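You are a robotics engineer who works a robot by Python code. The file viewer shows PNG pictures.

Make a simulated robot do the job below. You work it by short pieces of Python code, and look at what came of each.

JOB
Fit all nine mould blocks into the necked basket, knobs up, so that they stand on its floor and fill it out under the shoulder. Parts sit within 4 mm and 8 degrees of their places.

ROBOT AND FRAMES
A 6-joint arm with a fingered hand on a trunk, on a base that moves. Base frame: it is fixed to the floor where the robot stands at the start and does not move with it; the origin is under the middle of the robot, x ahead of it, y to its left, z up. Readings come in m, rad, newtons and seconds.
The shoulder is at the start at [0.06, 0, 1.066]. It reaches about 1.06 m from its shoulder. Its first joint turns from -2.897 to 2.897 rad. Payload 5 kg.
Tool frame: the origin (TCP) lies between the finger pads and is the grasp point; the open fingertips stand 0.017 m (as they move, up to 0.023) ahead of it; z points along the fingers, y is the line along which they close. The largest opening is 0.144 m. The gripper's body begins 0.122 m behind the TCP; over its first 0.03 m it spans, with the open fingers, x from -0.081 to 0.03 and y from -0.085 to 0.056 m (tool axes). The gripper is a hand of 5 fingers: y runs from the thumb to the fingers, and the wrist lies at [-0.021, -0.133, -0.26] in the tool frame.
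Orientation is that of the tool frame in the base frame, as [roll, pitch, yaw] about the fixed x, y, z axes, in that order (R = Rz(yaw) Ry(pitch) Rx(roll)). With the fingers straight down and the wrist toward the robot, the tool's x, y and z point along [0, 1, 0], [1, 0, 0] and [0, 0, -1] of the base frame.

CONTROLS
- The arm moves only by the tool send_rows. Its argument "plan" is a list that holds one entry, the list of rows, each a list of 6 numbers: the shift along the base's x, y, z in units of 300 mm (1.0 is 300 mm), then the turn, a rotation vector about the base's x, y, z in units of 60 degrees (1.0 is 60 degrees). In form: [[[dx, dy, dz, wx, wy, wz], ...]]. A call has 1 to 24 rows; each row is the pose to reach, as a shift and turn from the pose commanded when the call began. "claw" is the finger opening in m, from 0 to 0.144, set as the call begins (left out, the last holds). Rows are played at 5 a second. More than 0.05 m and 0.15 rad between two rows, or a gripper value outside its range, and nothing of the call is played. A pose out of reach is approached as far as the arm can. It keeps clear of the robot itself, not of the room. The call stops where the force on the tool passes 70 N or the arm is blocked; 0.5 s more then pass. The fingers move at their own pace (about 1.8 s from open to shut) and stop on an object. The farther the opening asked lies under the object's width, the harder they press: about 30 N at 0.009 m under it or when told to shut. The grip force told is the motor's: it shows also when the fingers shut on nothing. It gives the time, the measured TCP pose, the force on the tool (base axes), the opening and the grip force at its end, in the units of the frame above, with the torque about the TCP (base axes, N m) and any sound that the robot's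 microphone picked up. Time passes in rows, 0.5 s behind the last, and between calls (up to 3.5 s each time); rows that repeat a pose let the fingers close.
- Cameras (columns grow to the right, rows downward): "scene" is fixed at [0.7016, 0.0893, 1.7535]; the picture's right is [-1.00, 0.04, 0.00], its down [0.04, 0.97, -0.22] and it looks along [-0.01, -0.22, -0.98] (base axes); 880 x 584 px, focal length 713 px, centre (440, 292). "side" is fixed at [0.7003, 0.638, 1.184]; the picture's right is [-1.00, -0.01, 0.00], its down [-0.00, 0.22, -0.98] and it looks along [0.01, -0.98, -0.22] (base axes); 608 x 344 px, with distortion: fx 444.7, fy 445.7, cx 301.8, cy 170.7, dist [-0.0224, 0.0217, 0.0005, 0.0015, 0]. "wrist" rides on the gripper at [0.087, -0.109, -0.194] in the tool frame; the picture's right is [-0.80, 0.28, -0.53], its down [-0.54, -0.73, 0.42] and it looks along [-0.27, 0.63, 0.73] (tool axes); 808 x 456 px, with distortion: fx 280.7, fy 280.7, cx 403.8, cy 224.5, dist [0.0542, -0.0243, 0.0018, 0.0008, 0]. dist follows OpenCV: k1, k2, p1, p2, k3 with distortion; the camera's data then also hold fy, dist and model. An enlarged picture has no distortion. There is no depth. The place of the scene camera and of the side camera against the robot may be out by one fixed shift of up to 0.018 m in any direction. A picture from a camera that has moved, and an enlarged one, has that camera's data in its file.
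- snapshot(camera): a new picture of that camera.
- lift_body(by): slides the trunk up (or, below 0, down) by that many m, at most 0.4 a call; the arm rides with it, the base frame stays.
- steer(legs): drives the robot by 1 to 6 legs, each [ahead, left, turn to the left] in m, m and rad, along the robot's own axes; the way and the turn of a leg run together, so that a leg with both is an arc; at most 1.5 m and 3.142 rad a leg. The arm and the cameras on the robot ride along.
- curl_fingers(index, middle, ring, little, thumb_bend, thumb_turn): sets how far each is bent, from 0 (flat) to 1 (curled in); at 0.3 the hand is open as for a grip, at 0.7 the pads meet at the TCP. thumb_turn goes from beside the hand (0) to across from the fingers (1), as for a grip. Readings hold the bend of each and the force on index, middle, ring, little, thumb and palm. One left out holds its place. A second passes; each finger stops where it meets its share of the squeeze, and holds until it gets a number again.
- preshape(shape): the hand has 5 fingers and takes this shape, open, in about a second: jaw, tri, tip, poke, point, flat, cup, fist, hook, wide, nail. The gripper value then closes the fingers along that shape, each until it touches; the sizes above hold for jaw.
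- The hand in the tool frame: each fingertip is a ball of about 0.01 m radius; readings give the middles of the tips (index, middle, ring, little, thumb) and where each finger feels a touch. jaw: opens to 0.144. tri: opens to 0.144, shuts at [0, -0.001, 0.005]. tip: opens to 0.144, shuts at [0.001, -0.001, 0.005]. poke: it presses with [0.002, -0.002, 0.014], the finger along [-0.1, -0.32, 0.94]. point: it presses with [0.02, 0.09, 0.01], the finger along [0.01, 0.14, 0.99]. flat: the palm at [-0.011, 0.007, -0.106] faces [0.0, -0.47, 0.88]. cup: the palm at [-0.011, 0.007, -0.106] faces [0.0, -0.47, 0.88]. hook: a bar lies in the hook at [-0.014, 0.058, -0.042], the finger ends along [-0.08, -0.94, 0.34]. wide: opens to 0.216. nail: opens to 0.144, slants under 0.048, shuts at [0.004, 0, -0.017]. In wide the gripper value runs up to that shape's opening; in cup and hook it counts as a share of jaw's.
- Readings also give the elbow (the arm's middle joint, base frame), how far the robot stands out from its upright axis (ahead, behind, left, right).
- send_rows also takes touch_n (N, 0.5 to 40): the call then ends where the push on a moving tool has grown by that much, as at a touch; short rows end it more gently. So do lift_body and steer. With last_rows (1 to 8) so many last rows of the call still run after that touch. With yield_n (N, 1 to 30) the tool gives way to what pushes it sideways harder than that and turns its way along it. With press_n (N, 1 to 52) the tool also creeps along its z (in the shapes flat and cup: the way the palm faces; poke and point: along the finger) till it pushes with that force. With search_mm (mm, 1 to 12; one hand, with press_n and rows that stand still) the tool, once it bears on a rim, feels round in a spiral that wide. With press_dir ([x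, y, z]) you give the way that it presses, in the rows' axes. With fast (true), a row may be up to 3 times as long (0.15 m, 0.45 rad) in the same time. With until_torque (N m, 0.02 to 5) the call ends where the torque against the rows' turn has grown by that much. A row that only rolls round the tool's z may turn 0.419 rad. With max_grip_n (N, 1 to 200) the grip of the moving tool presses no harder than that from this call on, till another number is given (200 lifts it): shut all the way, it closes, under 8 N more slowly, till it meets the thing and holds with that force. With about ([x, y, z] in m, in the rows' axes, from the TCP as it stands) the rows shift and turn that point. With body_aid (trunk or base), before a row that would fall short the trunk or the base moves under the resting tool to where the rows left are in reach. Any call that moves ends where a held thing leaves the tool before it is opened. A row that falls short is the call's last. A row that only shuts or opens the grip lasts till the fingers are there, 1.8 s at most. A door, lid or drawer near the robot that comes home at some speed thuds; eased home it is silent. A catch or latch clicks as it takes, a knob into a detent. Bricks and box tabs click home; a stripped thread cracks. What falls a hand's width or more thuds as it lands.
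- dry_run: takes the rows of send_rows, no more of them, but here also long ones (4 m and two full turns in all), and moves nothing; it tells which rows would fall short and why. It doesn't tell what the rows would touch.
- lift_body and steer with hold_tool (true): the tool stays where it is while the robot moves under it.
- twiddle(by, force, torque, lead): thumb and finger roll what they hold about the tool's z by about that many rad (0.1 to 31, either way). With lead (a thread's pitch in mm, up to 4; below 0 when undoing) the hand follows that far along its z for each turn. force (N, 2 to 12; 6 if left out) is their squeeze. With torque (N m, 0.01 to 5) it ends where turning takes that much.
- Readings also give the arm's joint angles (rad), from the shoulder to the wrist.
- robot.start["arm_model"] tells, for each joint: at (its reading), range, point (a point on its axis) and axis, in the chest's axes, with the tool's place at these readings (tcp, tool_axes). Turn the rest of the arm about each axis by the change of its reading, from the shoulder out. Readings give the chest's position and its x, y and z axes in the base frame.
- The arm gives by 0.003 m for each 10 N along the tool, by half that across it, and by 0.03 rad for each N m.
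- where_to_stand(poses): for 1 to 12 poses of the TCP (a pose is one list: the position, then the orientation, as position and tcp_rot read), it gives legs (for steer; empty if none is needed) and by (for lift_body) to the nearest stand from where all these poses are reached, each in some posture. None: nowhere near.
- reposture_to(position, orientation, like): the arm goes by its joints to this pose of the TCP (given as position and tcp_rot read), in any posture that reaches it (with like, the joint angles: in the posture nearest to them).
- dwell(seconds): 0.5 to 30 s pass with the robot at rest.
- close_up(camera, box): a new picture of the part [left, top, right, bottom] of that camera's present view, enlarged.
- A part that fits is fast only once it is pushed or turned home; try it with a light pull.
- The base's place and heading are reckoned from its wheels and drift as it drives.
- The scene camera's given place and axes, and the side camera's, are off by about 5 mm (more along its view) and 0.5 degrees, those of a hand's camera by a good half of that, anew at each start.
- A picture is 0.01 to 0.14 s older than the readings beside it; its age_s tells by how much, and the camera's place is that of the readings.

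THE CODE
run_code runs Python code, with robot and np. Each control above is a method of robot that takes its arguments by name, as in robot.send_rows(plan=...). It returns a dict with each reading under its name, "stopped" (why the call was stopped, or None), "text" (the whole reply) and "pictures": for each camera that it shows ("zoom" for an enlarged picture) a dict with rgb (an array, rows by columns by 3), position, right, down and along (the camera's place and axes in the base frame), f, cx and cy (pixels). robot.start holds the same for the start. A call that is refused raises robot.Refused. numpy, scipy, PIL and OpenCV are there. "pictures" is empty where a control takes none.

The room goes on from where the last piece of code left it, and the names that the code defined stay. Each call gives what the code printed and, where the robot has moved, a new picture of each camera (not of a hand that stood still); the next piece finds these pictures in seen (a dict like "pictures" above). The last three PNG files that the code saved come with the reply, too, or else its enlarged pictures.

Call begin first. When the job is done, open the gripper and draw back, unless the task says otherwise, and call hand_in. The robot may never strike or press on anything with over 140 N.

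Request:
begin()

```text
The code runs in /workdir/runs/start0.
clock: 0.0
position: [0.452, -0.2092, 1.0703]
tcp_rot: [3.142, 0.001, 1.57]
ft_force: [-0.6, 0.2, 0.0]
wrist_torque: [0.04, 0.01, 0.0]
finger_gap: 0.1435
grasp_force: 0.1
shape: jaw
bend: [0.3, 0.3, 0.3, 0.3, 0.3, 0.97]
finger forces: [0.1, 0.1, 0.0, 0.0, 0.0, 0.0]
fingertips: [[0.0087, 0.0811, 0.0046], [-0.0153, 0.0816, 0.0062], [-0.0392, 0.0831, -0.0002], [-0.0609, 0.0805, -0.0265], [0.0001, -0.0834, 0.0028]]
joint angles: [0.726, -0.267, 0.0, 2.147, 0.309, 0.974, -1.281]
elbow: [0.0162, 0.0378, 1.4198]
trunk travel left (down, up): [-0.475, 0.115]
robot x, y, heading: [-0.0011, 0.0024, -0.003]
stands out: [0.561, 0.319, 0.319, 0.319]
chest position: [0.0005, -0.0003, 1.0659]
chest axes: [[1.0, 0.0, -0.0002], [0.0, 1.0, 0.0], [0.0002, 0.0, 1.0]]
at 0 s; pictures: scene, wrist, side
```

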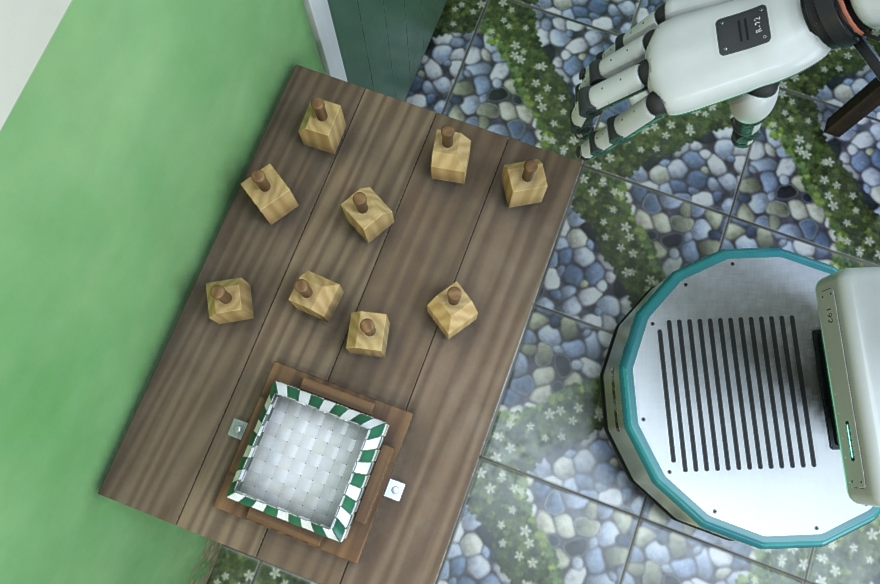

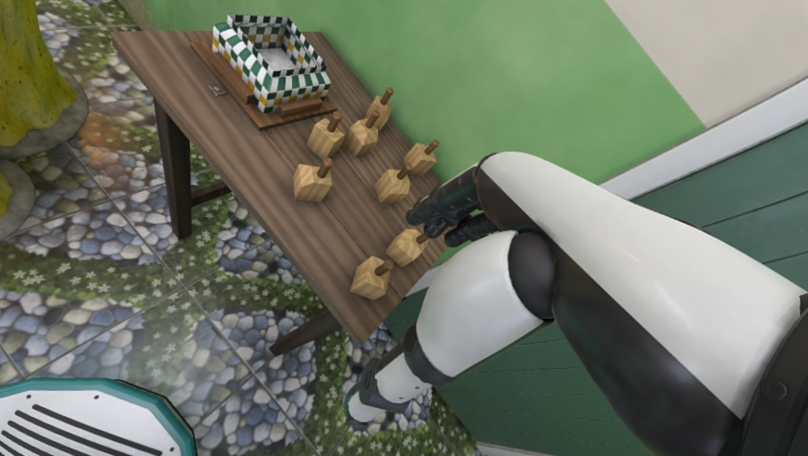

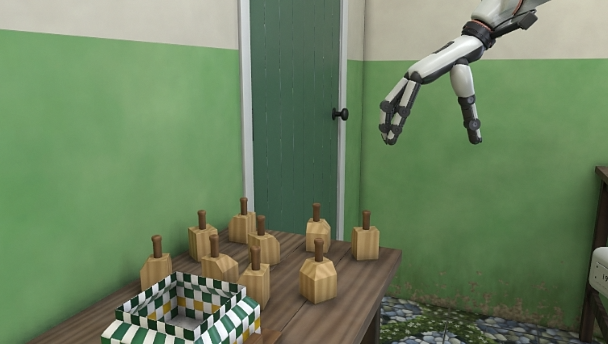

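```python
print(robot.start.keys())
print(robot.start["arm_model"])
for c,p in robot.start['pictures'].items():
    print(c,{k:v for k,v in p.items() if k!='rgb'})
from PIL import Image
r=robot.close_up(camera='scene',box=[200,340,440,580]); Image.fromarray(r['pictures']['zoom']['rgb']).save('a.png'); print({k:v for k,v in r['pictures']['zoom'].items() if k!='rgb'}, r['pictures']['zoom']['rgb'].shape)
r=robot.close_up(camera='scene',box=[190,80,560,370]); Image.fromarray(r['pictures']['zoom']['rgb']).save('b.png')
r=robot.close_up(camera='side',box=[90,180,400,344]); Image.fromarray(r['pictures']['zoom']['rgb']).save('c.png')
```

```text
dict_keys(['stopped', 'text', 'clock', 'position', 'tcp_rot', 'ft_force', 'wrist_torque', 'finger_gap', 'grasp_force', 'shape', 'bend', 'finger forces', 'fingertips', 'joint angles', 'elbow', 'trunk travel left (down, up)', 'robot x, y, heading', 'stands out', 'chest position', 'chest axes', 'pictures', 'arm_model'])
{'at': [0.72641, -0.26738, 0.0, 2.14675, 0.30962, 0.97389, -1.2809], 'range': [[-2.86234, 2.86234], [-1.46608, 2.05949], [0.0, 0.0], [0.03491, 2.56563], [-2.86234, 2.86234], [-2.86234, 2.86234], [-3.00197, 3.00197]], 'point': [[0.0598, 0.0, -0.1714], [0.0597, 0.0, 0.0003], [0.0388, 0.0187, 0.1026], [0.018, 0.037, 0.3518], [0.1204, -0.0539, 0.3492], [0.3191, -0.2305, 0.2645], [0.3612, -0.2306, 0.2086]], 'axis': [[0.0002, 0.0, -1.0], [0.6642, 0.7475, 0.0001], [0.0, 0.0, 0.0], [0.6642, 0.7475, 0.0001], [0.7123, -0.6329, -0.3036], [0.9639, 0.2467, 0.0997], [0.6017, -0.0008, -0.7987]], 'slides': [False, False, False, False, False, False, False], 'tcp': [0.4524, -0.2094, 0.0043], 'tool_axes': [[0.0009, 1.0, -0.0004], [1.0, -0.0009, -0.0001], [-0.0001, -0.0004, -1.0]]}
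scene {'position': array([0.7016, 0.0893, 1.7535]), 'right': array([-0.9992,  0.0391,  0.    ]), 'down': array([ 0.0381,  0.9745, -0.2213]), 'along': array([-0.0086, -0.2211, -0.9752]), 'f': 713.2, 'cx': 440.0, 'cy': 292.0, 'age_s': 0.032}
wrist {'position': array([ 0.3435, -0.1224,  1.2627]), 'right': array([ 0.2839, -0.7957,  0.535 ]), 'down': array([-0.7257, -0.5429, -0.4225]), 'along': array([ 0.6267, -0.2683, -0.7316]), 'f': 280.7, 'cx': 403.8, 'cy': 224.5, 'fy': 280.7, 'dist': array([ 0.0542, -0.0243,  0.0018,  0.0008,  0.    ]), 'model': 'radial', 'age_s': 0.038}
side {'position': array([0.7003, 0.638 , 1.184 ]), 'right': array([-1.    , -0.0084,  0.    ]), 'down': array([-0.0018,  0.2182, -0.9759]), 'along': array([ 0.0082, -0.9759, -0.2182]), 'f': 444.7, 'cx': 301.8, 'cy': 170.7, 'fy': 445.7, 'dist': array([-0.0224,  0.0217,  0.0005,  0.0015,  0.    ]), 'model': 'radial', 'age_s': 0.033}
{'position': array([0.7016, 0.0893, 1.7535]), 'right': array([-0.9992,  0.0391,  0.    ]), 'down': array([ 0.0381,  0.9745, -0.2213]), 'along': array([-0.0086, -0.2211, -0.9752]), 'f': 1735.6, 'cx': 732.0, 'cy': -116.8, 'age_s': 0.032} (584, 880, 3)
at 0 s; pictures: a.png, b.png, c.png
```

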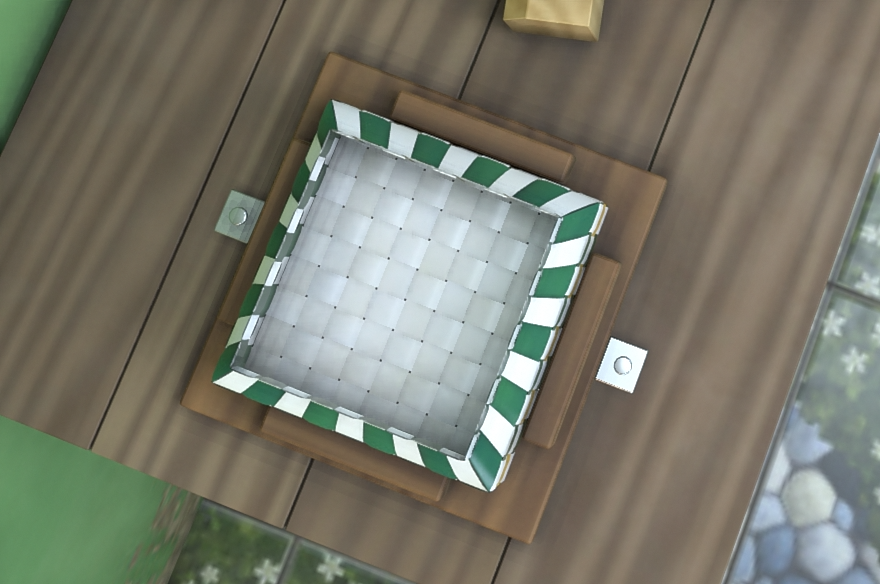

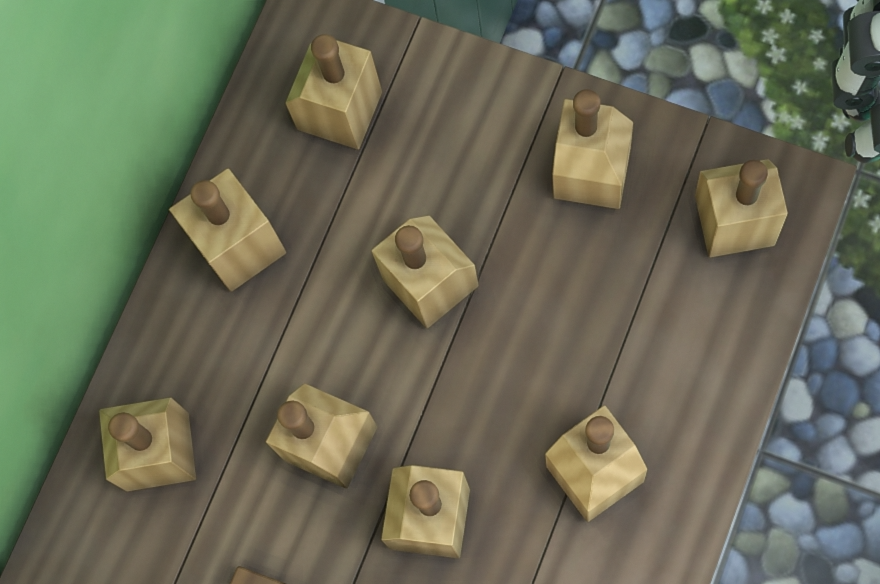

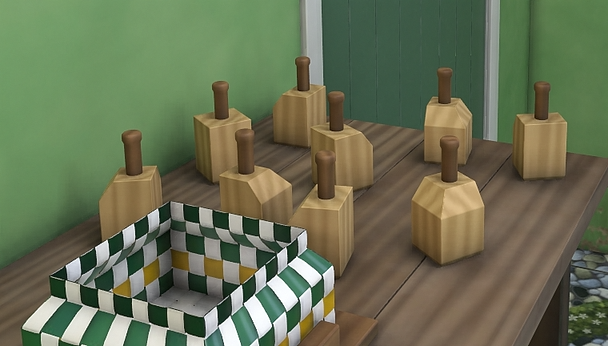

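```python
import cv2, pickle
def zoom(cam,box):
    return robot.close_up(camera=cam,box=box)['pictures']['zoom']
px={'A':(322,125),'B':(268,192),'C':(451,155),'D':(525,183),'E':(367,214),'F':(229,300),'G':(316,296),'H':(368,333),'I':(453,309)}
Z0={}
tiles=[]
for k,(u,v) in px.items():
    z=zoom('scene',[u-73,v-49,u+73,v+48]); Z0[k]=z
    t=z['rgb'][:,148:732].copy()
    cv2.putText(t,k,(10,40),0,1.3,(255,255,255),2)
    tiles.append(t)
    print(k,z['f'],z['cx'],z['cy'])
for i in range(3):
    Image.fromarray(np.hstack(tiles[3*i:3*i+3])).save(f't{i}.png')
```

```text
A 4294.1 1150.4 1300.5
B 4294.1 1475.5 897.1
C 4294.1 373.8 1119.8
D 4294.1 -71.8 951.3
E 4294.1 879.5 764.6
F 4294.1 1710.4 246.8
G 4294.1 1186.6 270.9
H 4294.1 873.5 48.2
I 4294.1 361.7 192.7
at 0 s; pictures: t0.png, t1.png, t2.png
```

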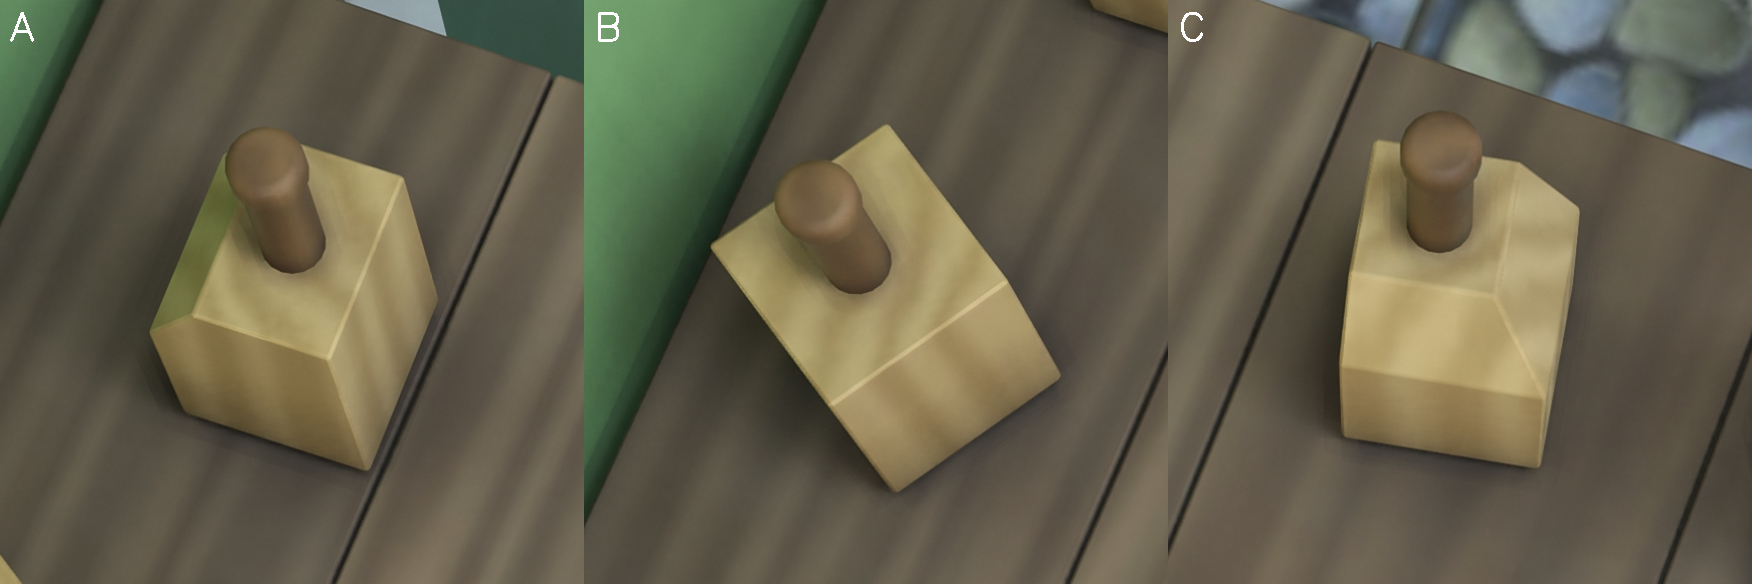

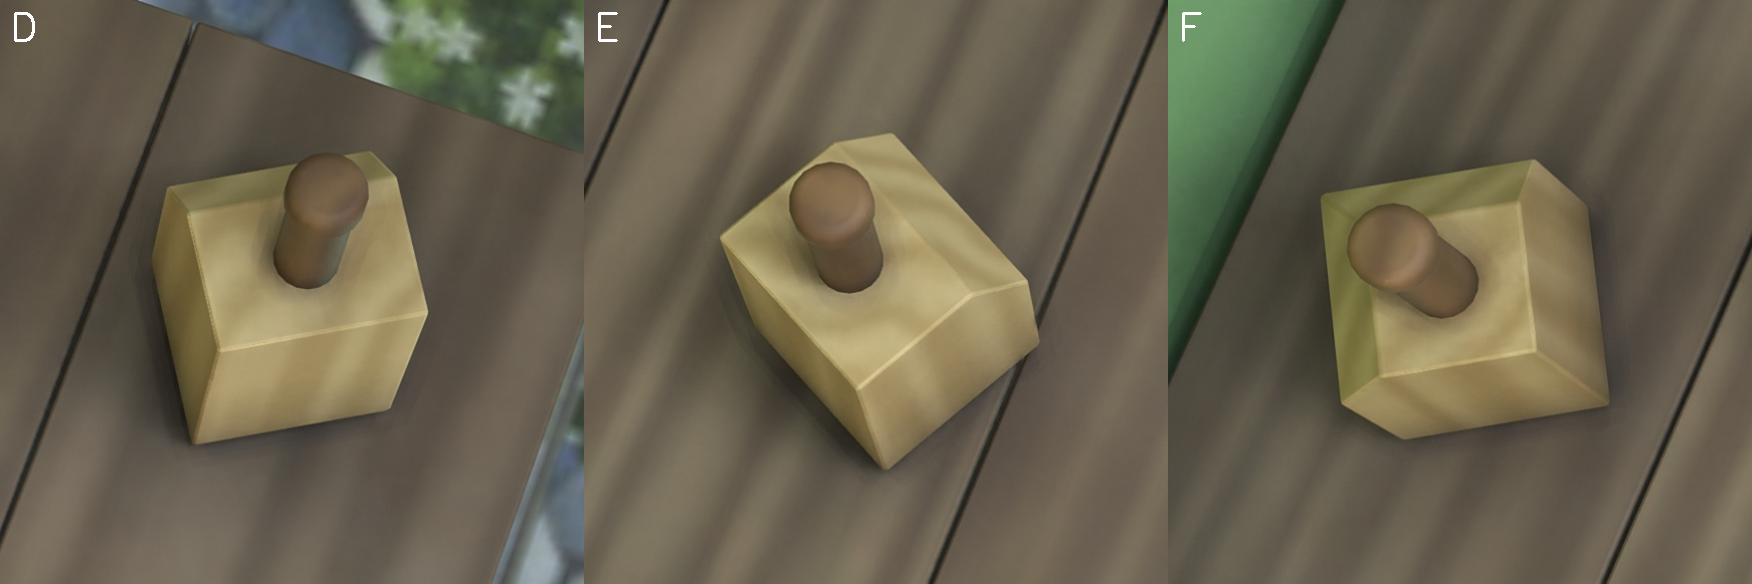

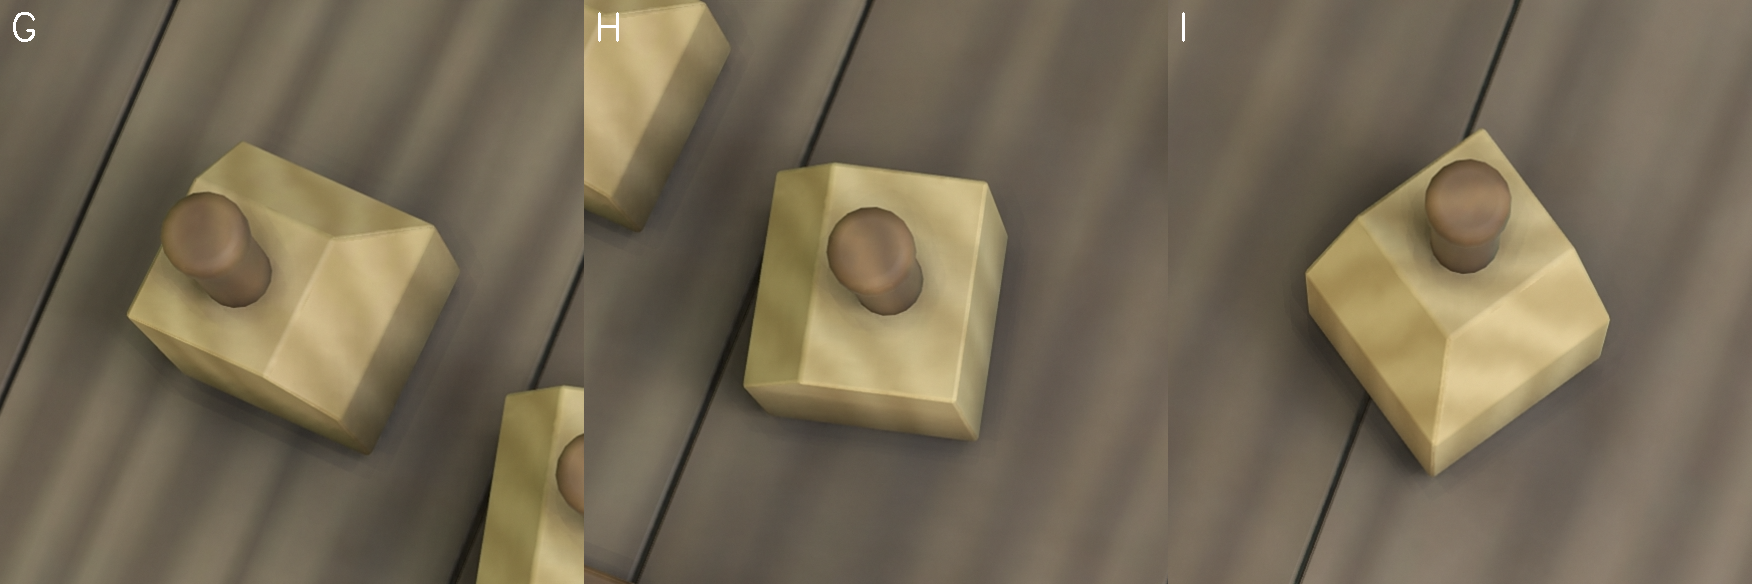

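```python
S1=zoom('side',[290,195,391,252]); S2=zoom('side',[95,260,275,344]); S3=zoom('side',[230,230,350,310])
for n,z in zip('abc',(S1,S2,S3)):
    print({k:v for k,v in z.items() if k in('f','cx','cy')}, z['rgb'].shape)
    Image.fromarray(z['rgb']).resize((1216,688),Image.LANCZOS).save(n+'.png')
```

```text
{'f': 2677.0, 'cx': 71.0, 'cy': -144.7} (346, 608, 3)
{'f': 1489.5, 'cx': 697.9, 'cy': -240.0} (346, 608, 3)
{'f': 1916.3, 'cx': 355.3, 'cy': -255.1} (346, 608, 3)
at 0 s; pictures: a.png, b.png, c.png
```

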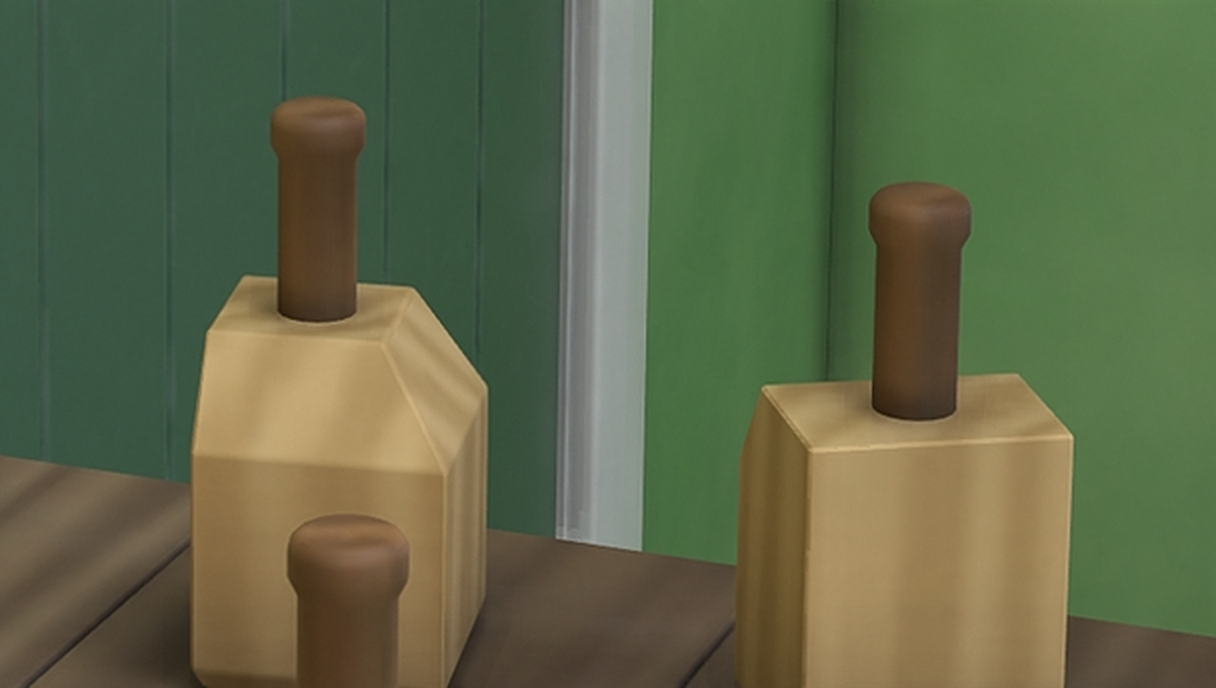

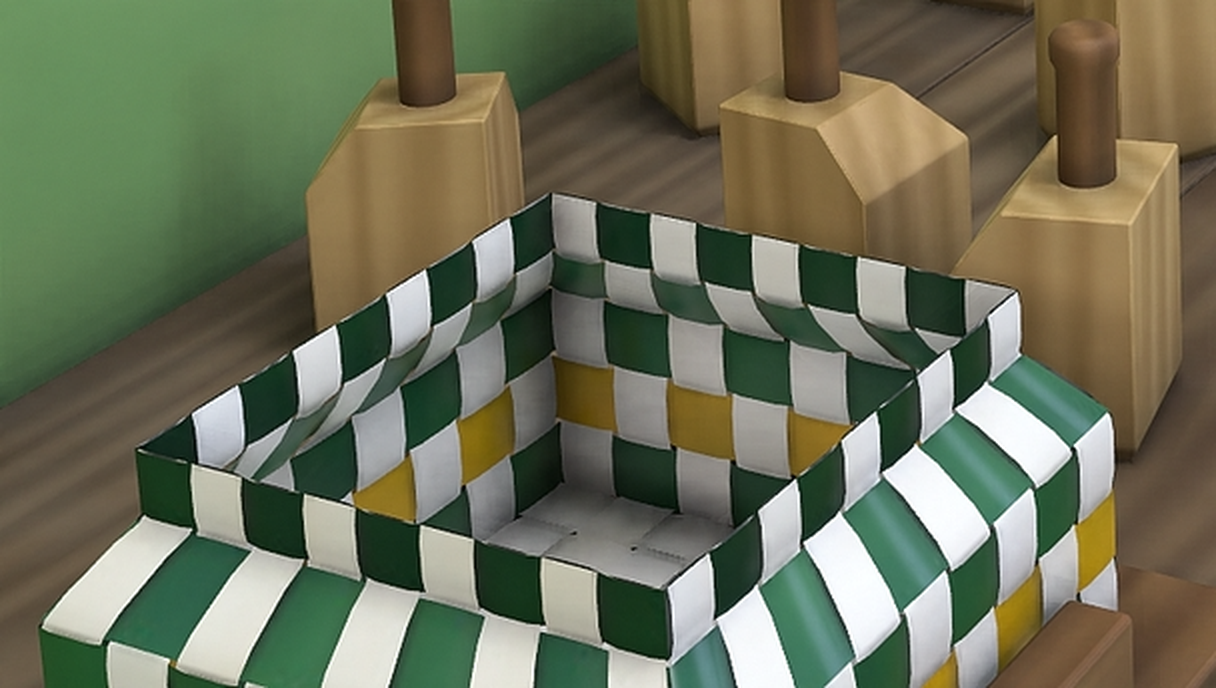

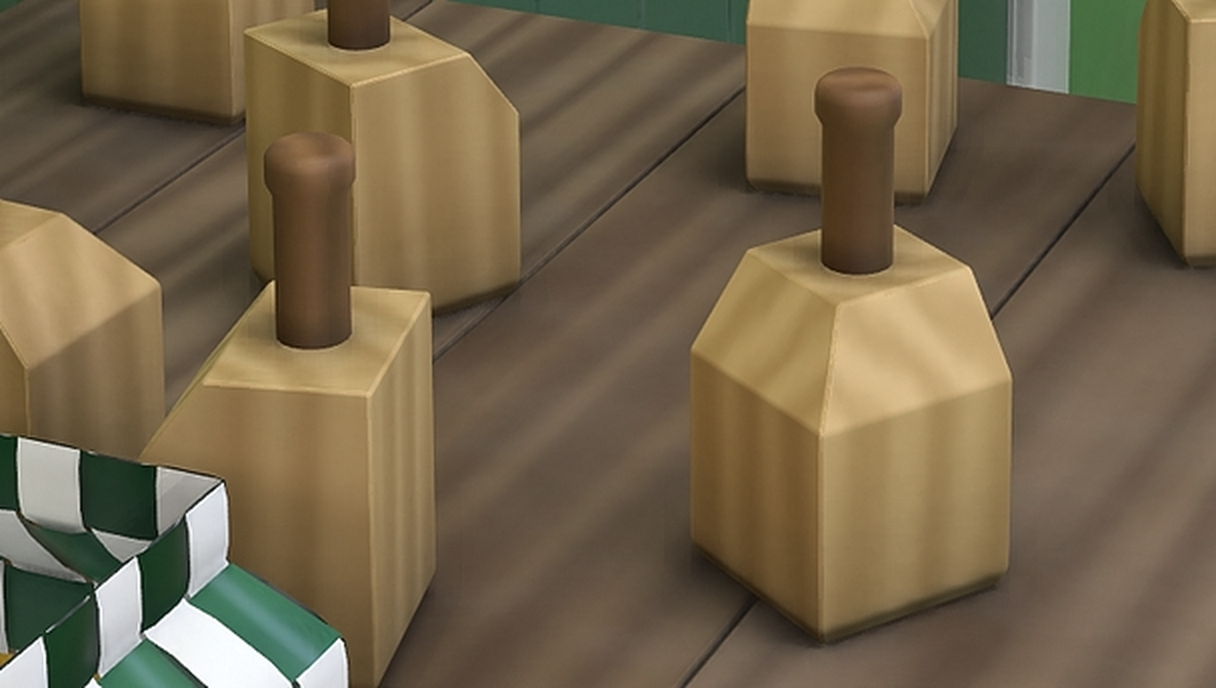

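```python
np.set_printoptions(precision=4,suppress=True,linewidth=150)
def ray(p,u,v):
    if 'dist' in p:
        K=np.array([[p['f'],0,p['cx']],[0,p.get('fy',p['f']),p['cy']],[0,0,1]])
        x,y=cv2.undistortPoints(np.array([[[u,v]]],float),K,np.array(p['dist']))[0,0]
    else: x,y=(u-p['cx'])/p['f'],(v-p['cy'])/p['f']
    d=p['along']+x*p['right']+y*p['down']
    return np.array(p['position']),d/np.linalg.norm(d)
def proj(p,X):
    X=np.atleast_2d(X)-p['position']
    c=np.stack([X@p['right'],X@p['down'],X@p['along']],1)
    K=np.array([[p['f'],0,p['cx']],[0,p.get('fy',p['f']),p['cy']],[0,0,1]])
    return cv2.projectPoints(c,np.zeros(3),np.zeros(3),K,np.array(p.get('dist',np.zeros(5)),float))[0][:,0]
def tri(*rays):
    A=np.zeros((3,3));b=np.zeros(3)
    for o,d in rays:
        M=np.eye(3)-np.outer(d,d);A+=M;b+=M@o
    X=np.linalg.solve(A,b)
    return X,[round(float(np.linalg.norm(np.cross(X-o,d))),4) for o,d in rays]
def onz(r,z):
    o,d=r; return o+d*(z-o[2])/d[2]
def sc(k,u,v): return ray(Z0[k],u%584+148,v)
def sd(S,u,v): return ray(S,u/2,v*346/688)
for n,a,b in [('top f',(1449,337),(836,303)),('top l',(1358,217),(749,249)),('top r',(1575,250),(972,268)),('sh f',(1437,445),(821,435)),('sh l',(1306,272),(692,348)),('sh r',(1609,317),(1012,378)),('bot',(1433,477),(820,632)),('knob',(1468,199),(858,80))]:
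    print('I',n,*tri(sc('I',*a),sd(S3,*b)))
for n,a,b in [('top',(1351,271),(208,331)),('top',(1496,297),(382,343)),('top',(1519,163),(414,288)),('top',(1375,141),(244,276)),('sh',(1543,398),(444,474)),('knob',(1441,149),(318,108))]:
    print('C',n,*tri(sc('C',*a),sd(S1,*b)))
for n,a,b in [('top',(219,351),(808,450)),('top',(428,313),(1073,436)),('top',(397,177),(1018,375)),('top',(188,213),(763,387)),('knob',(326,190),(920,195))]:
    print('D',n,*tri(sc('D',*a),sd(S1,*b)))
B1=zoom('scene',[220,370,400,550]); Image.fromarray(B1['rgb']).resize((1760,1168),Image.LANCZOS).save('a.png')
```

```text
I top f [ 0.6808 -0.0825  0.8541] [0.0002, 0.0002]
I top l [ 0.6988 -0.1095  0.8539] [0.0002, 0.0002]
I top r [ 0.6526 -0.1005  0.8538] [0.0002, 0.0002]
I sh f [ 0.684  -0.0625  0.8349] [0.0003, 0.0003]
I sh l [ 0.7106 -0.1018  0.835 ] [0.0002, 0.0002]
I sh r [ 0.6448 -0.0893  0.8345] [0.0002, 0.0002]
I bot [ 0.6842 -0.0624  0.7919] [0.0001, 0.0001]
I knob [ 0.6763 -0.1035  0.894 ] [0.0001, 0.0001]
C top [ 0.6958 -0.3111  0.8529] [0.0002, 0.0002]
C top [ 0.6636 -0.3034  0.8534] [0.0003, 0.0003]
C top [ 0.6566 -0.3358  0.8531] [0.0, 0.0]
C top [ 0.689  -0.3424  0.8532] [0.0, 0.0]
C sh [ 0.6529 -0.2867  0.8339] [0.0, 0.0]
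C knob [ 0.6755 -0.3205  0.8937] [0.0001, 0.0001]
D top [ 0.5912 -0.2475  0.8534] [0.0002, 0.0002]
D top [ 0.544  -0.2546  0.8535] [0.0, 0.0]
D top [ 0.5486 -0.2873  0.8532] [0.0001, 0.0001]
D top [ 0.5958 -0.2805  0.8532] [0.0001, 0.0001]
D knob [ 0.5706 -0.2679  0.8938] [0.0002, 0.0002]
at 0 s; pictures: a.png
```

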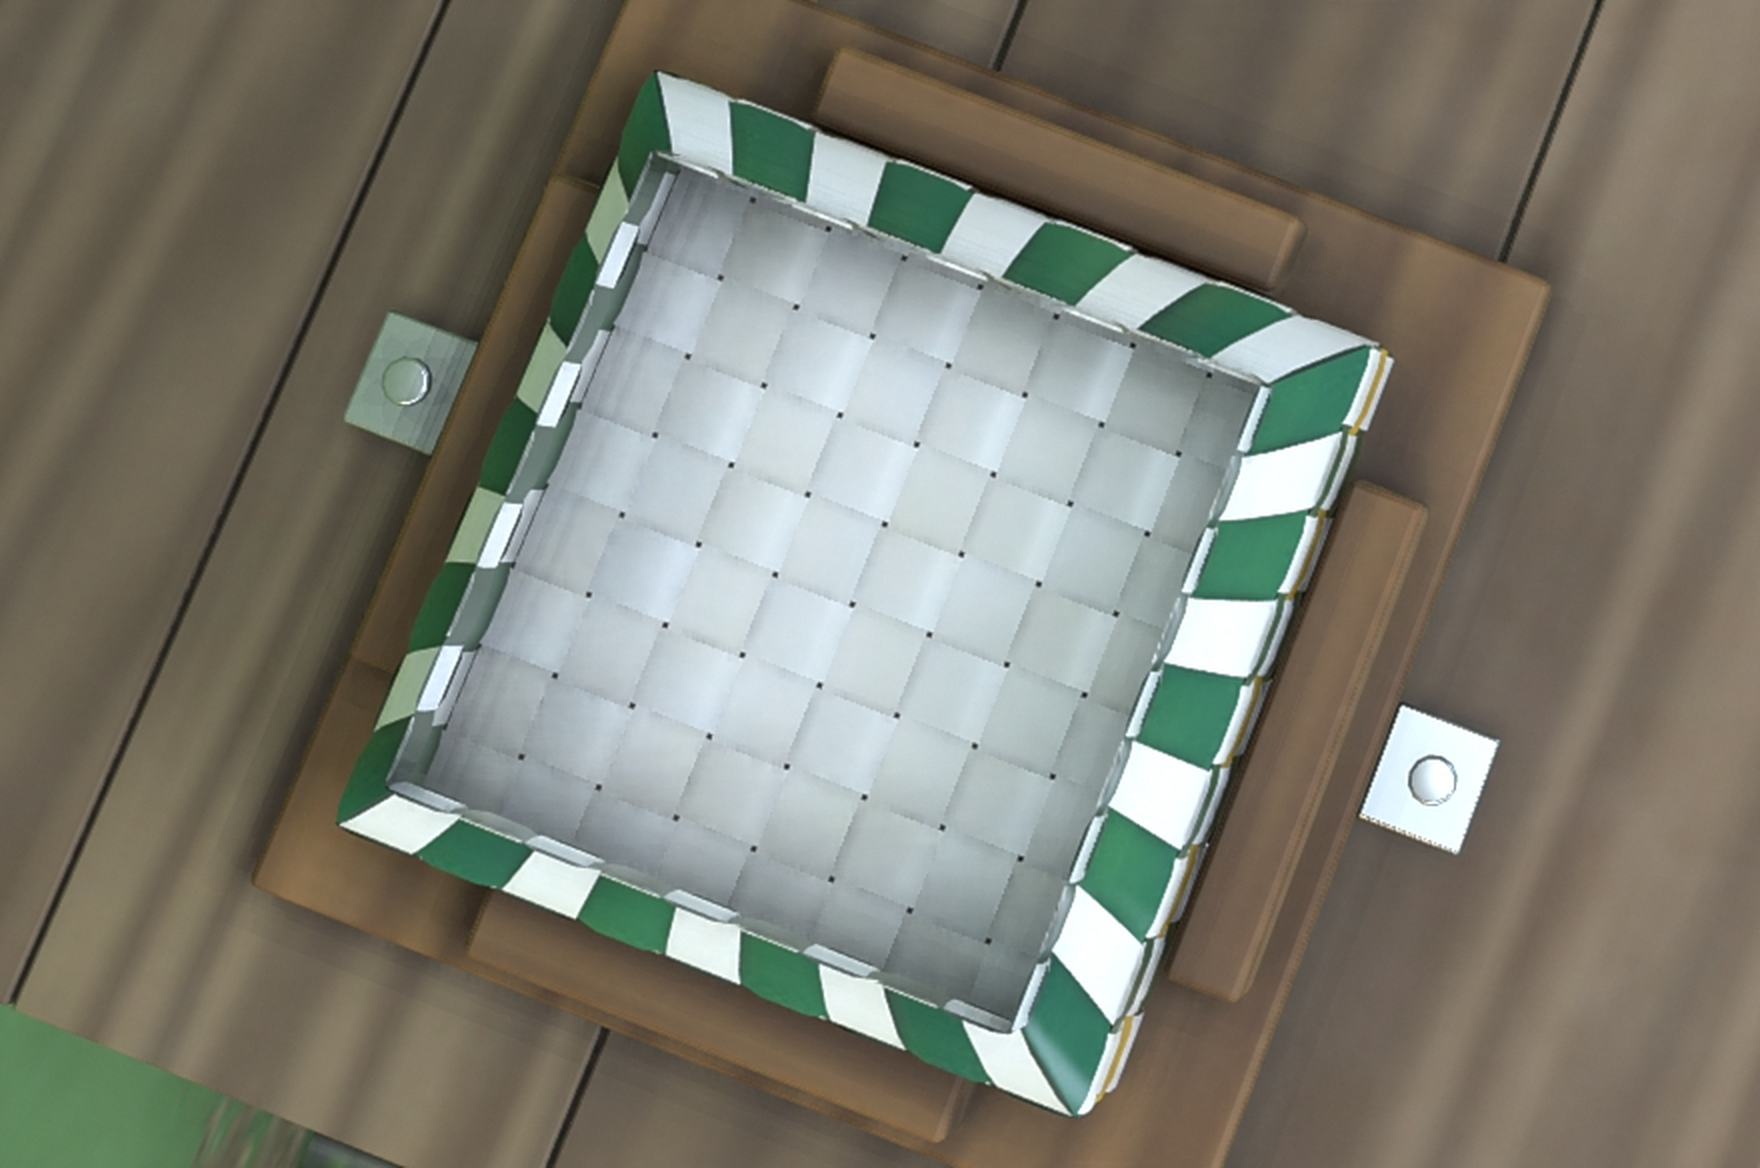

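```python
def b1(u,v): return ray(B1,u/2,v/2)
rim=[]
for n,a,b in [('rim',(655,152),(553,193)),('rim',(1262,387),(1018,291)),('rim',(1010,1031),(667,588)),('rim',(388,786),(136,448)),('sh',(1375,346),(1112,415)),('sh',(338,823),(41,625)),('neckb',(1268,388),(1022,355))]:
    X,e=tri(b1(*a),sd(S2,*b)); print(n,X,e)
    if n=='rim': rim.append(X)
rim=np.array(rim); print(rim.mean(0),[np.linalg.norm(rim[i]-rim[i-1]) for i in range(4)],[np.degrees(np.arctan2(*(rim[i]-rim[i-1])[1::-1])) for i in range(4)])
sh=np.array([onz(b1(*a),0.846) for a in [(657,71),(1375,346),(1078,1116),(338,823)]]);print(sh,sh.mean(0),[np.linalg.norm(sh[i]-sh[i-1]) for i in range(4)],[np.degrees(np.arctan2(*(sh[i]-sh[i-1])[1::-1])) for i in range(4)])
print(tri(b1(752,200),sd(S2,573,533)),tri(b1(828,228),sd(S2,633,549)))
fl=np.array([onz(b1(*a),0.80) for a in [(752,200),(1209,375),(989,941),(521,757)]]);print(fl,[np.linalg.norm(fl[i]-fl[i-1]) for i in range(4)],[np.degrees(np.arctan2(*(fl[i]-fl[i-1])[1::-1])) for i in range(4)])
P0=robot.start['pictures']
for a in [(297,65),(581,161),(99,492),(437,583)]: print('table',onz(ray(P0['scene'],*a),0.789))
W=zoom('wrist',[180,0,460,160]);Image.fromarray(W['rgb']).save('a.png')
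```

```text
rim [0.8977 0.0104 0.8858] [0.0, 0.0]
rim [0.7854 0.0578 0.8862] [0.0001, 0.0001]
rim [0.8324 0.1692 0.886 ] [0.0, 0.0]
rim [0.9451 0.1227 0.8858] [0.0005, 0.0005]
sh [0.7669 0.0497 0.8527] [0.0, 0.0]
sh [0.9634 0.1302 0.8526] [0.0004, 0.0004]
neckb [0.7854 0.0575 0.8711] [0.0004, 0.0004]
[0.8651 0.09   0.886 ] [np.float64(0.12186427732203503), np.float64(0.12193070904111489), np.float64(0.1208449270944543), np.float64(0.12193426806993529)] [np.float64(-112.88695010473513), np.float64(157.11117064832126), np.float64(67.11295140263539), np.float64(-22.40972322447837)]
[[ 0.9065 -0.009   0.846 ]
 [ 0.7674  0.0495  0.846 ]
 [ 0.8258  0.1884  0.846 ]
 [ 0.965   0.1304  0.846 ]] [0.8662 0.0898 0.846 ] [np.float64(0.15115074609629173), np.float64(0.15086205987734896), np.float64(0.1507726141989538), np.float64(0.15075562304906504)] [np.float64(-112.76293809701521), np.float64(157.22022163897643), np.float64(67.19647638054771), np.float64(-22.63606397155282)]
(array([0.8972, 0.0133, 0.8011]), [0.0002, 0.0002]) (array([0.8817, 0.0195, 0.8009]), [0.0002, 0.0002])
[[0.8972 0.0131 0.8   ]
 [0.8045 0.0519 0.8   ]
 [0.8494 0.16   0.8   ]
 [0.9423 0.1213 0.8   ]] [np.float64(0.11717574422359969), np.float64(0.10051373458045512), np.float64(0.11705066225017234), np.float64(0.10063284690756968)] [np.float64(-112.64191944097048), np.float64(157.30511875638956), np.float64(67.41640401731577), np.float64(-22.6235680172858)]
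table [ 0.8931 -0.4854  0.789 ]
table [ 0.4816 -0.3156  0.789 ]
table [1.1478 0.1204 0.789 ]
table [0.7117 0.2489 0.789 ]
at 0 s; pictures: a.png
```

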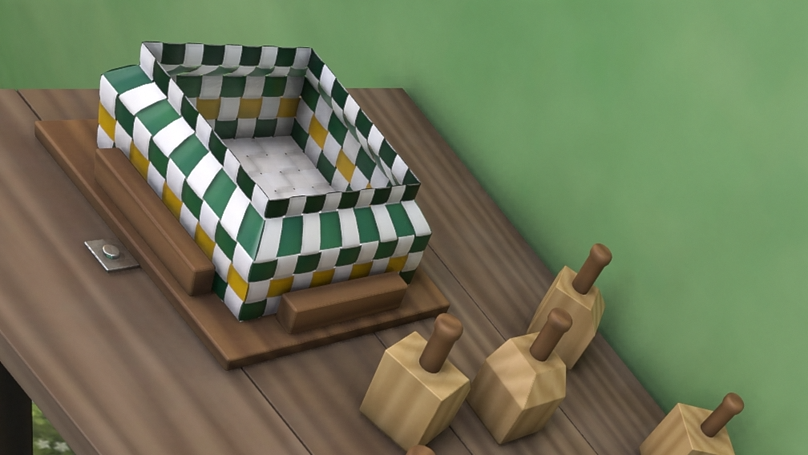

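```python
from scipy.spatial.transform import Rotation as Rot
def show(r,keys=('stopped','position','tcp_rot','ft_force','wrist_torque','finger_gap','grasp_force','bend','finger forces','fingertips','joint angles')):
    for k in keys: print(k,':',r.get(k))
ims=[]
for shp in ('tri','tip','nail'):
    r=robot.preshape(shape=shp)
    r=robot.send_rows(plan=[[[0]*6]*8],claw=0.016)
    print(shp); show(r,('finger_gap','bend','fingertips'))
    ims.append(np.vstack([zoom('side',[370,40,520,160])['rgb'],cv2.resize(robot.snapshot(camera='wrist')['pictures']['wrist']['rgb'],(608,343))]))
print(r['text'])
Image.fromarray(np.hstack(ims)).save('a.png')
```

```text
tri
finger_gap : 0.0162
bend : [0.65, 0.66, 0.95, 0.96, 0.66, 1.0]
fingertips : [[0.0132, 0.0177, 0.006], [-0.0134, 0.0181, 0.0057], [-0.0348, -0.011, -0.078], [-0.0503, -0.0123, -0.0875], [0.0002, -0.0193, 0.0042]]
tip
finger_gap : 0.0164
bend : [0.65, 0.93, 0.95, 0.96, 0.65, 1.0]
fingertips : [[0.0006, 0.0167, 0.0058], [-0.013, -0.0049, -0.067], [-0.0349, -0.0095, -0.0784], [-0.0525, -0.0114, -0.0875], [-0.0001, -0.0193, 0.004]]
nail
finger_gap : 0.0157
bend : [0.73, 0.93, 0.95, 0.96, 0.5, 1.0]
fingertips : [[0.0043, 0.0174, -0.016], [-0.0117, -0.0054, -0.067], [-0.0351, -0.0102, -0.0781], [-0.051, -0.0118, -0.088], [0.0026, -0.0206, -0.0185]]
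clock: 13.1
position: [0.452, -0.2093, 1.0702]
tcp_rot: [3.142, 0.001, 1.57]
ft_force: [-0.7, 0.6, -0.7]
mean force: [-0.15, 0.08, -0.05]
wrist_torque: [-0.01, -0.05, 0.0]
finger_gap: 0.0157
grasp_force: 0.0
shape: nail
bend: [0.73, 0.93, 0.95, 0.96, 0.5, 1.0]
finger forces: [0.1, 0.0, 0.1, 0.0, 0.1, 0.0]
fingertips: [[0.0043, 0.0174, -0.016], [-0.0117, -0.0054, -0.067], [-0.0351, -0.0102, -0.0781], [-0.051, -0.0118, -0.088], [0.0026, -0.0206, -0.0185]]
joint angles: [0.726, -0.267, 0.0, 2.147, 0.309, 0.974, -1.281]
elbow: [0.0168, 0.0361, 1.4156]
joints allow a turn about the tool's z of: [4.363, -1.396]
trunk travel left (down, up): [-0.475, 0.115]
robot x, y, heading: [-0.0011, 0.0024, -0.003]
stands out: [0.531, 0.319, 0.319, 0.319]
chest position: [0.0005, -0.0003, 1.0659]
chest axes: [[1.0, 0.0, -0.0002], [0.0, 1.0, 0.0], [0.0002, 0.0, 1.0]]
at 13 s; pictures: scene, wrist, side, a.png
```

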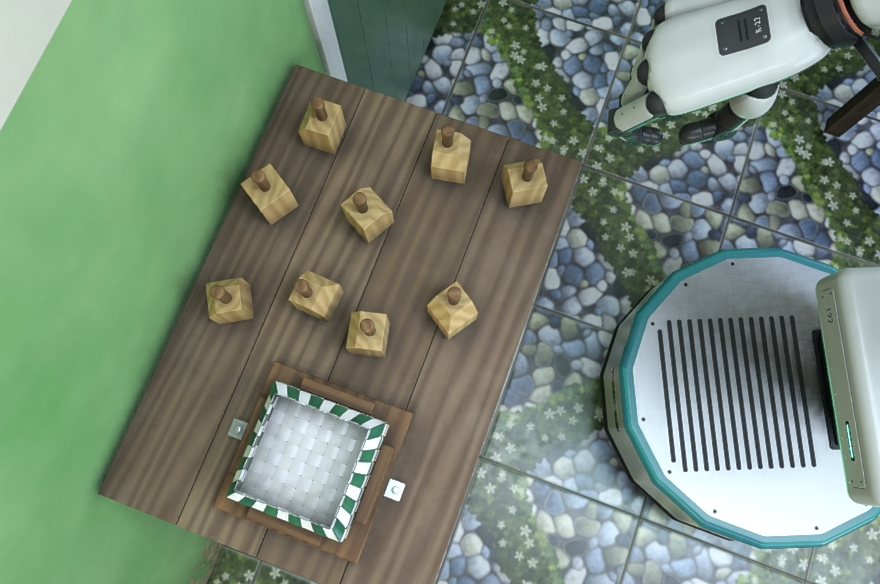

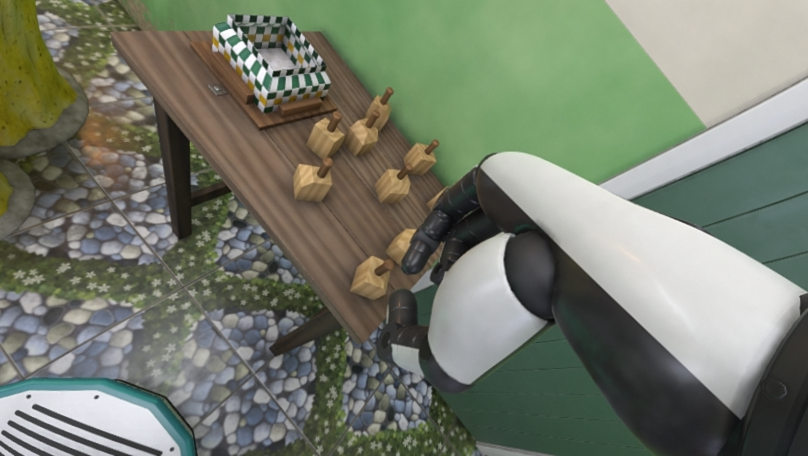

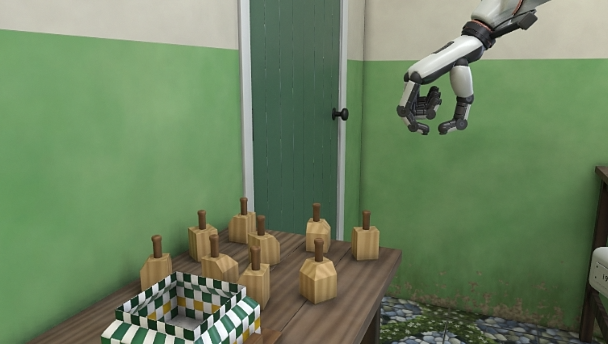

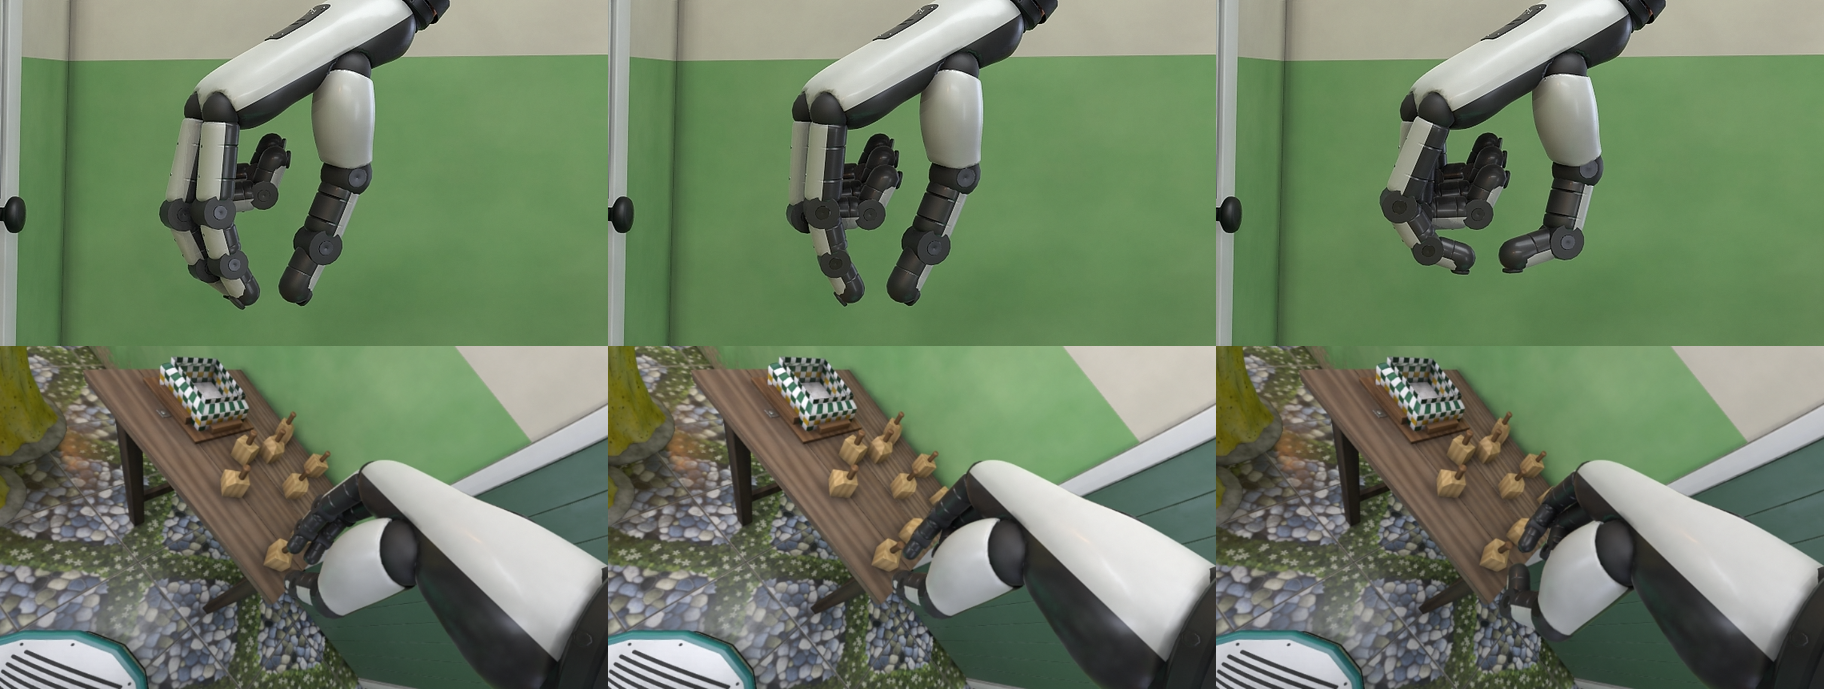

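```python
from scipy.optimize import least_squares
hw=0.0238; ch=0.0143; Hs=0.0455; Ht=0.0645; Hk=0.105; ZT=0.789
def topface(t):
    x1=hw-(ch if t in 'ec' else 0); y1=hw-(ch if t=='c' else 0)
    return np.array([[-hw,-hw,Ht],[x1,-hw,Ht],[x1,y1,Ht],[-hw,y1,Ht]])
def knobxy(t): return topface(t).mean(0)[:2]
typ=dict(A='e',B='k',C='c',D='e',E='e',F='c',G='c',H='e',I='c')
# picks: list of (u,v)
picks=dict(A=[(193,316),(329,358),(402,178)],B=[(711,245),(887,124),(1006,282),(833,404)],C=[(1351,271),(1496,297),(1519,163),(1375,141)],
D=[(219,351),(428,313),(397,177),(188,213)],E=[(720,237),(858,389),(969,295),(835,144)],F=[(1380,376),(1535,351),(1520,202)],G=[(128,315),(264,375),(331,238),(197,180)],H=[(799,382),(954,400),(987,182),(832,163)],I=[(1484,129),(1358,217),(1449,337),(1575,250)])
# rough image direction (u right, v down) of the outward side / outward diagonal
outd=dict(A=(-1,-0.35),B=(0.82,-0.57),C=(0.6,0.8),D=(-0.15,-1),E=(0.75,-0.65),F=(-0.8,-0.6),G=(0.93,-0.35),H=(-1,-0.12),I=(-0.15,1))
def Rz(a): return Rot.from_euler('z',a).as_matrix()
blk={}
for k in typ:
    P=np.array([onz(sc(k,*p),ZT+Ht) for p in picks[k]])
    a0=np.arctan2(outd[k][1],-outd[k][0])-(np.pi/4 if typ[k]=='c' else 0)
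    def res(q):
        M=(topface(typ[k])@Rz(q[2]).T)[:,:2]+q[:2]
        return np.concatenate([(M-p[:2])[np.argmin(np.linalg.norm(M-p[:2],axis=1))] for p in P])
    best=None
    for dx in(-.008,0,.008):
      for dy in(-.008,0,.008):
        s=least_squares(res,[P[:,0].mean()+dx,P[:,1].mean()+dy,a0],x_scale=[.01,.01,.3])
        if best is None or s.cost<best.cost-1e-12: best=s
    q=best.x; kn=q[:2]+Rz(q[2])[:2,:2]@knobxy(typ[k])
    blk[k]=dict(c=q[:2],a=q[2],knob=kn)
    print(k,typ[k],q[:2],'yaw',round(np.degrees(q[2]),1),'a0',round(np.degrees(a0)),'knob',kn,'rms mm',round(1e3*np.sqrt(np.mean(best.fun**2)),2),'sides',[round(1e3*np.linalg.norm(P[i]-P[i-1]),1) for i in range(1,len(P))])
nw=np.array([np.cos(np.radians(-22.7)),np.sin(np.radians(-22.7)),0])
for a,z in [((205,583),0),((218,546),0),((297,65),.789),((99,492),.789),((346,80),0)]:
    X=onz(ray(P0['scene'],*a),z); print(X,X@nw)
for k in blk: print(k,blk[k]['knob']@nw[:2])
im=Image.fromarray(W['rgb']).resize((1616,912),Image.LANCZOS); im=np.array(im)
for X in list(rim)+[np.r_[blk[k]['knob'],ZT+Hk] for k in blk]:
    u,v=proj(W,X)[0]*2; cv2.circle(im,(int(u),int(v)),4,(255,0,0),-1)
Image.fromarray(im).save('a.png')
```

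```text
A e [ 0.851  -0.3695] yaw -20.9 a0 -19 knob [ 0.8443 -0.367 ] rms mm 0.25 sides [np.float64(32.8), np.float64(46.9)]
B k [ 0.9218 -0.2683] yaw -144.6 a0 -145 knob [ 0.9218 -0.2683] rms mm 0.29 sides [np.float64(47.4), np.float64(47.1), np.float64(46.6)]
C c [ 0.6707 -0.3145] yaw 77.9 a0 82 knob [ 0.6762 -0.323 ] rms mm 0.34 sides [np.float64(33.2), np.float64(33.0), np.float64(33.0)]
D e [ 0.5709 -0.2745] yaw -81.7 a0 -81 knob [ 0.5699 -0.2674] rms mm 0.12 sides [np.float64(47.5), np.float64(32.9), np.float64(47.8)]
E e [ 0.7874 -0.2361] yaw -140.9 a0 -139 knob [ 0.7929 -0.2316] rms mm 0.39 sides [np.float64(47.1), np.float64(32.3), np.float64(46.6)]
F c [ 0.9763 -0.1226] yaw -83.0 a0 -82 knob [ 0.9683 -0.1163] rms mm 0.05 sides [np.float64(33.2), np.float64(33.2)]
G c [ 0.8577 -0.1235] yaw -206.1 a0 -204 knob [ 0.8673 -0.1203] rms mm 0.41 sides [np.float64(32.5), np.float64(32.9), np.float64(32.1)]
H e [ 0.791  -0.0687] yaw -9.4 a0 -7 knob [ 0.784  -0.0675] rms mm 0.14 sides [np.float64(33.0), np.float64(47.2), np.float64(33.4)]
I c [ 0.6778 -0.0953] yaw 33.5 a0 36 knob [ 0.6758 -0.1052] rms mm 0.24 sides [np.float64(33.4), np.float64(32.6), np.float64(33.0)]
[1.2549 0.3586 0.    ] 1.019274147669021
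[1.2273 0.2786 0.    ] 1.024714951713306
[ 0.8931 -0.4854  0.789 ] 1.0112167266746022
[1.1478 0.1204 0.789 ] 1.0123869738319147
[ 0.9171 -0.9055  0.    ] 1.1955000819883288
A 0.920514840411083
B 0.953958930401082
C 0.7484271702968263
D 0.6289302598187836
E 0.8209096285645641
F 0.9382311230724806
G 0.8465292752495921
H 0.7493202593341972
I 0.664079646489187
at 13 s; pictures: a.png
```

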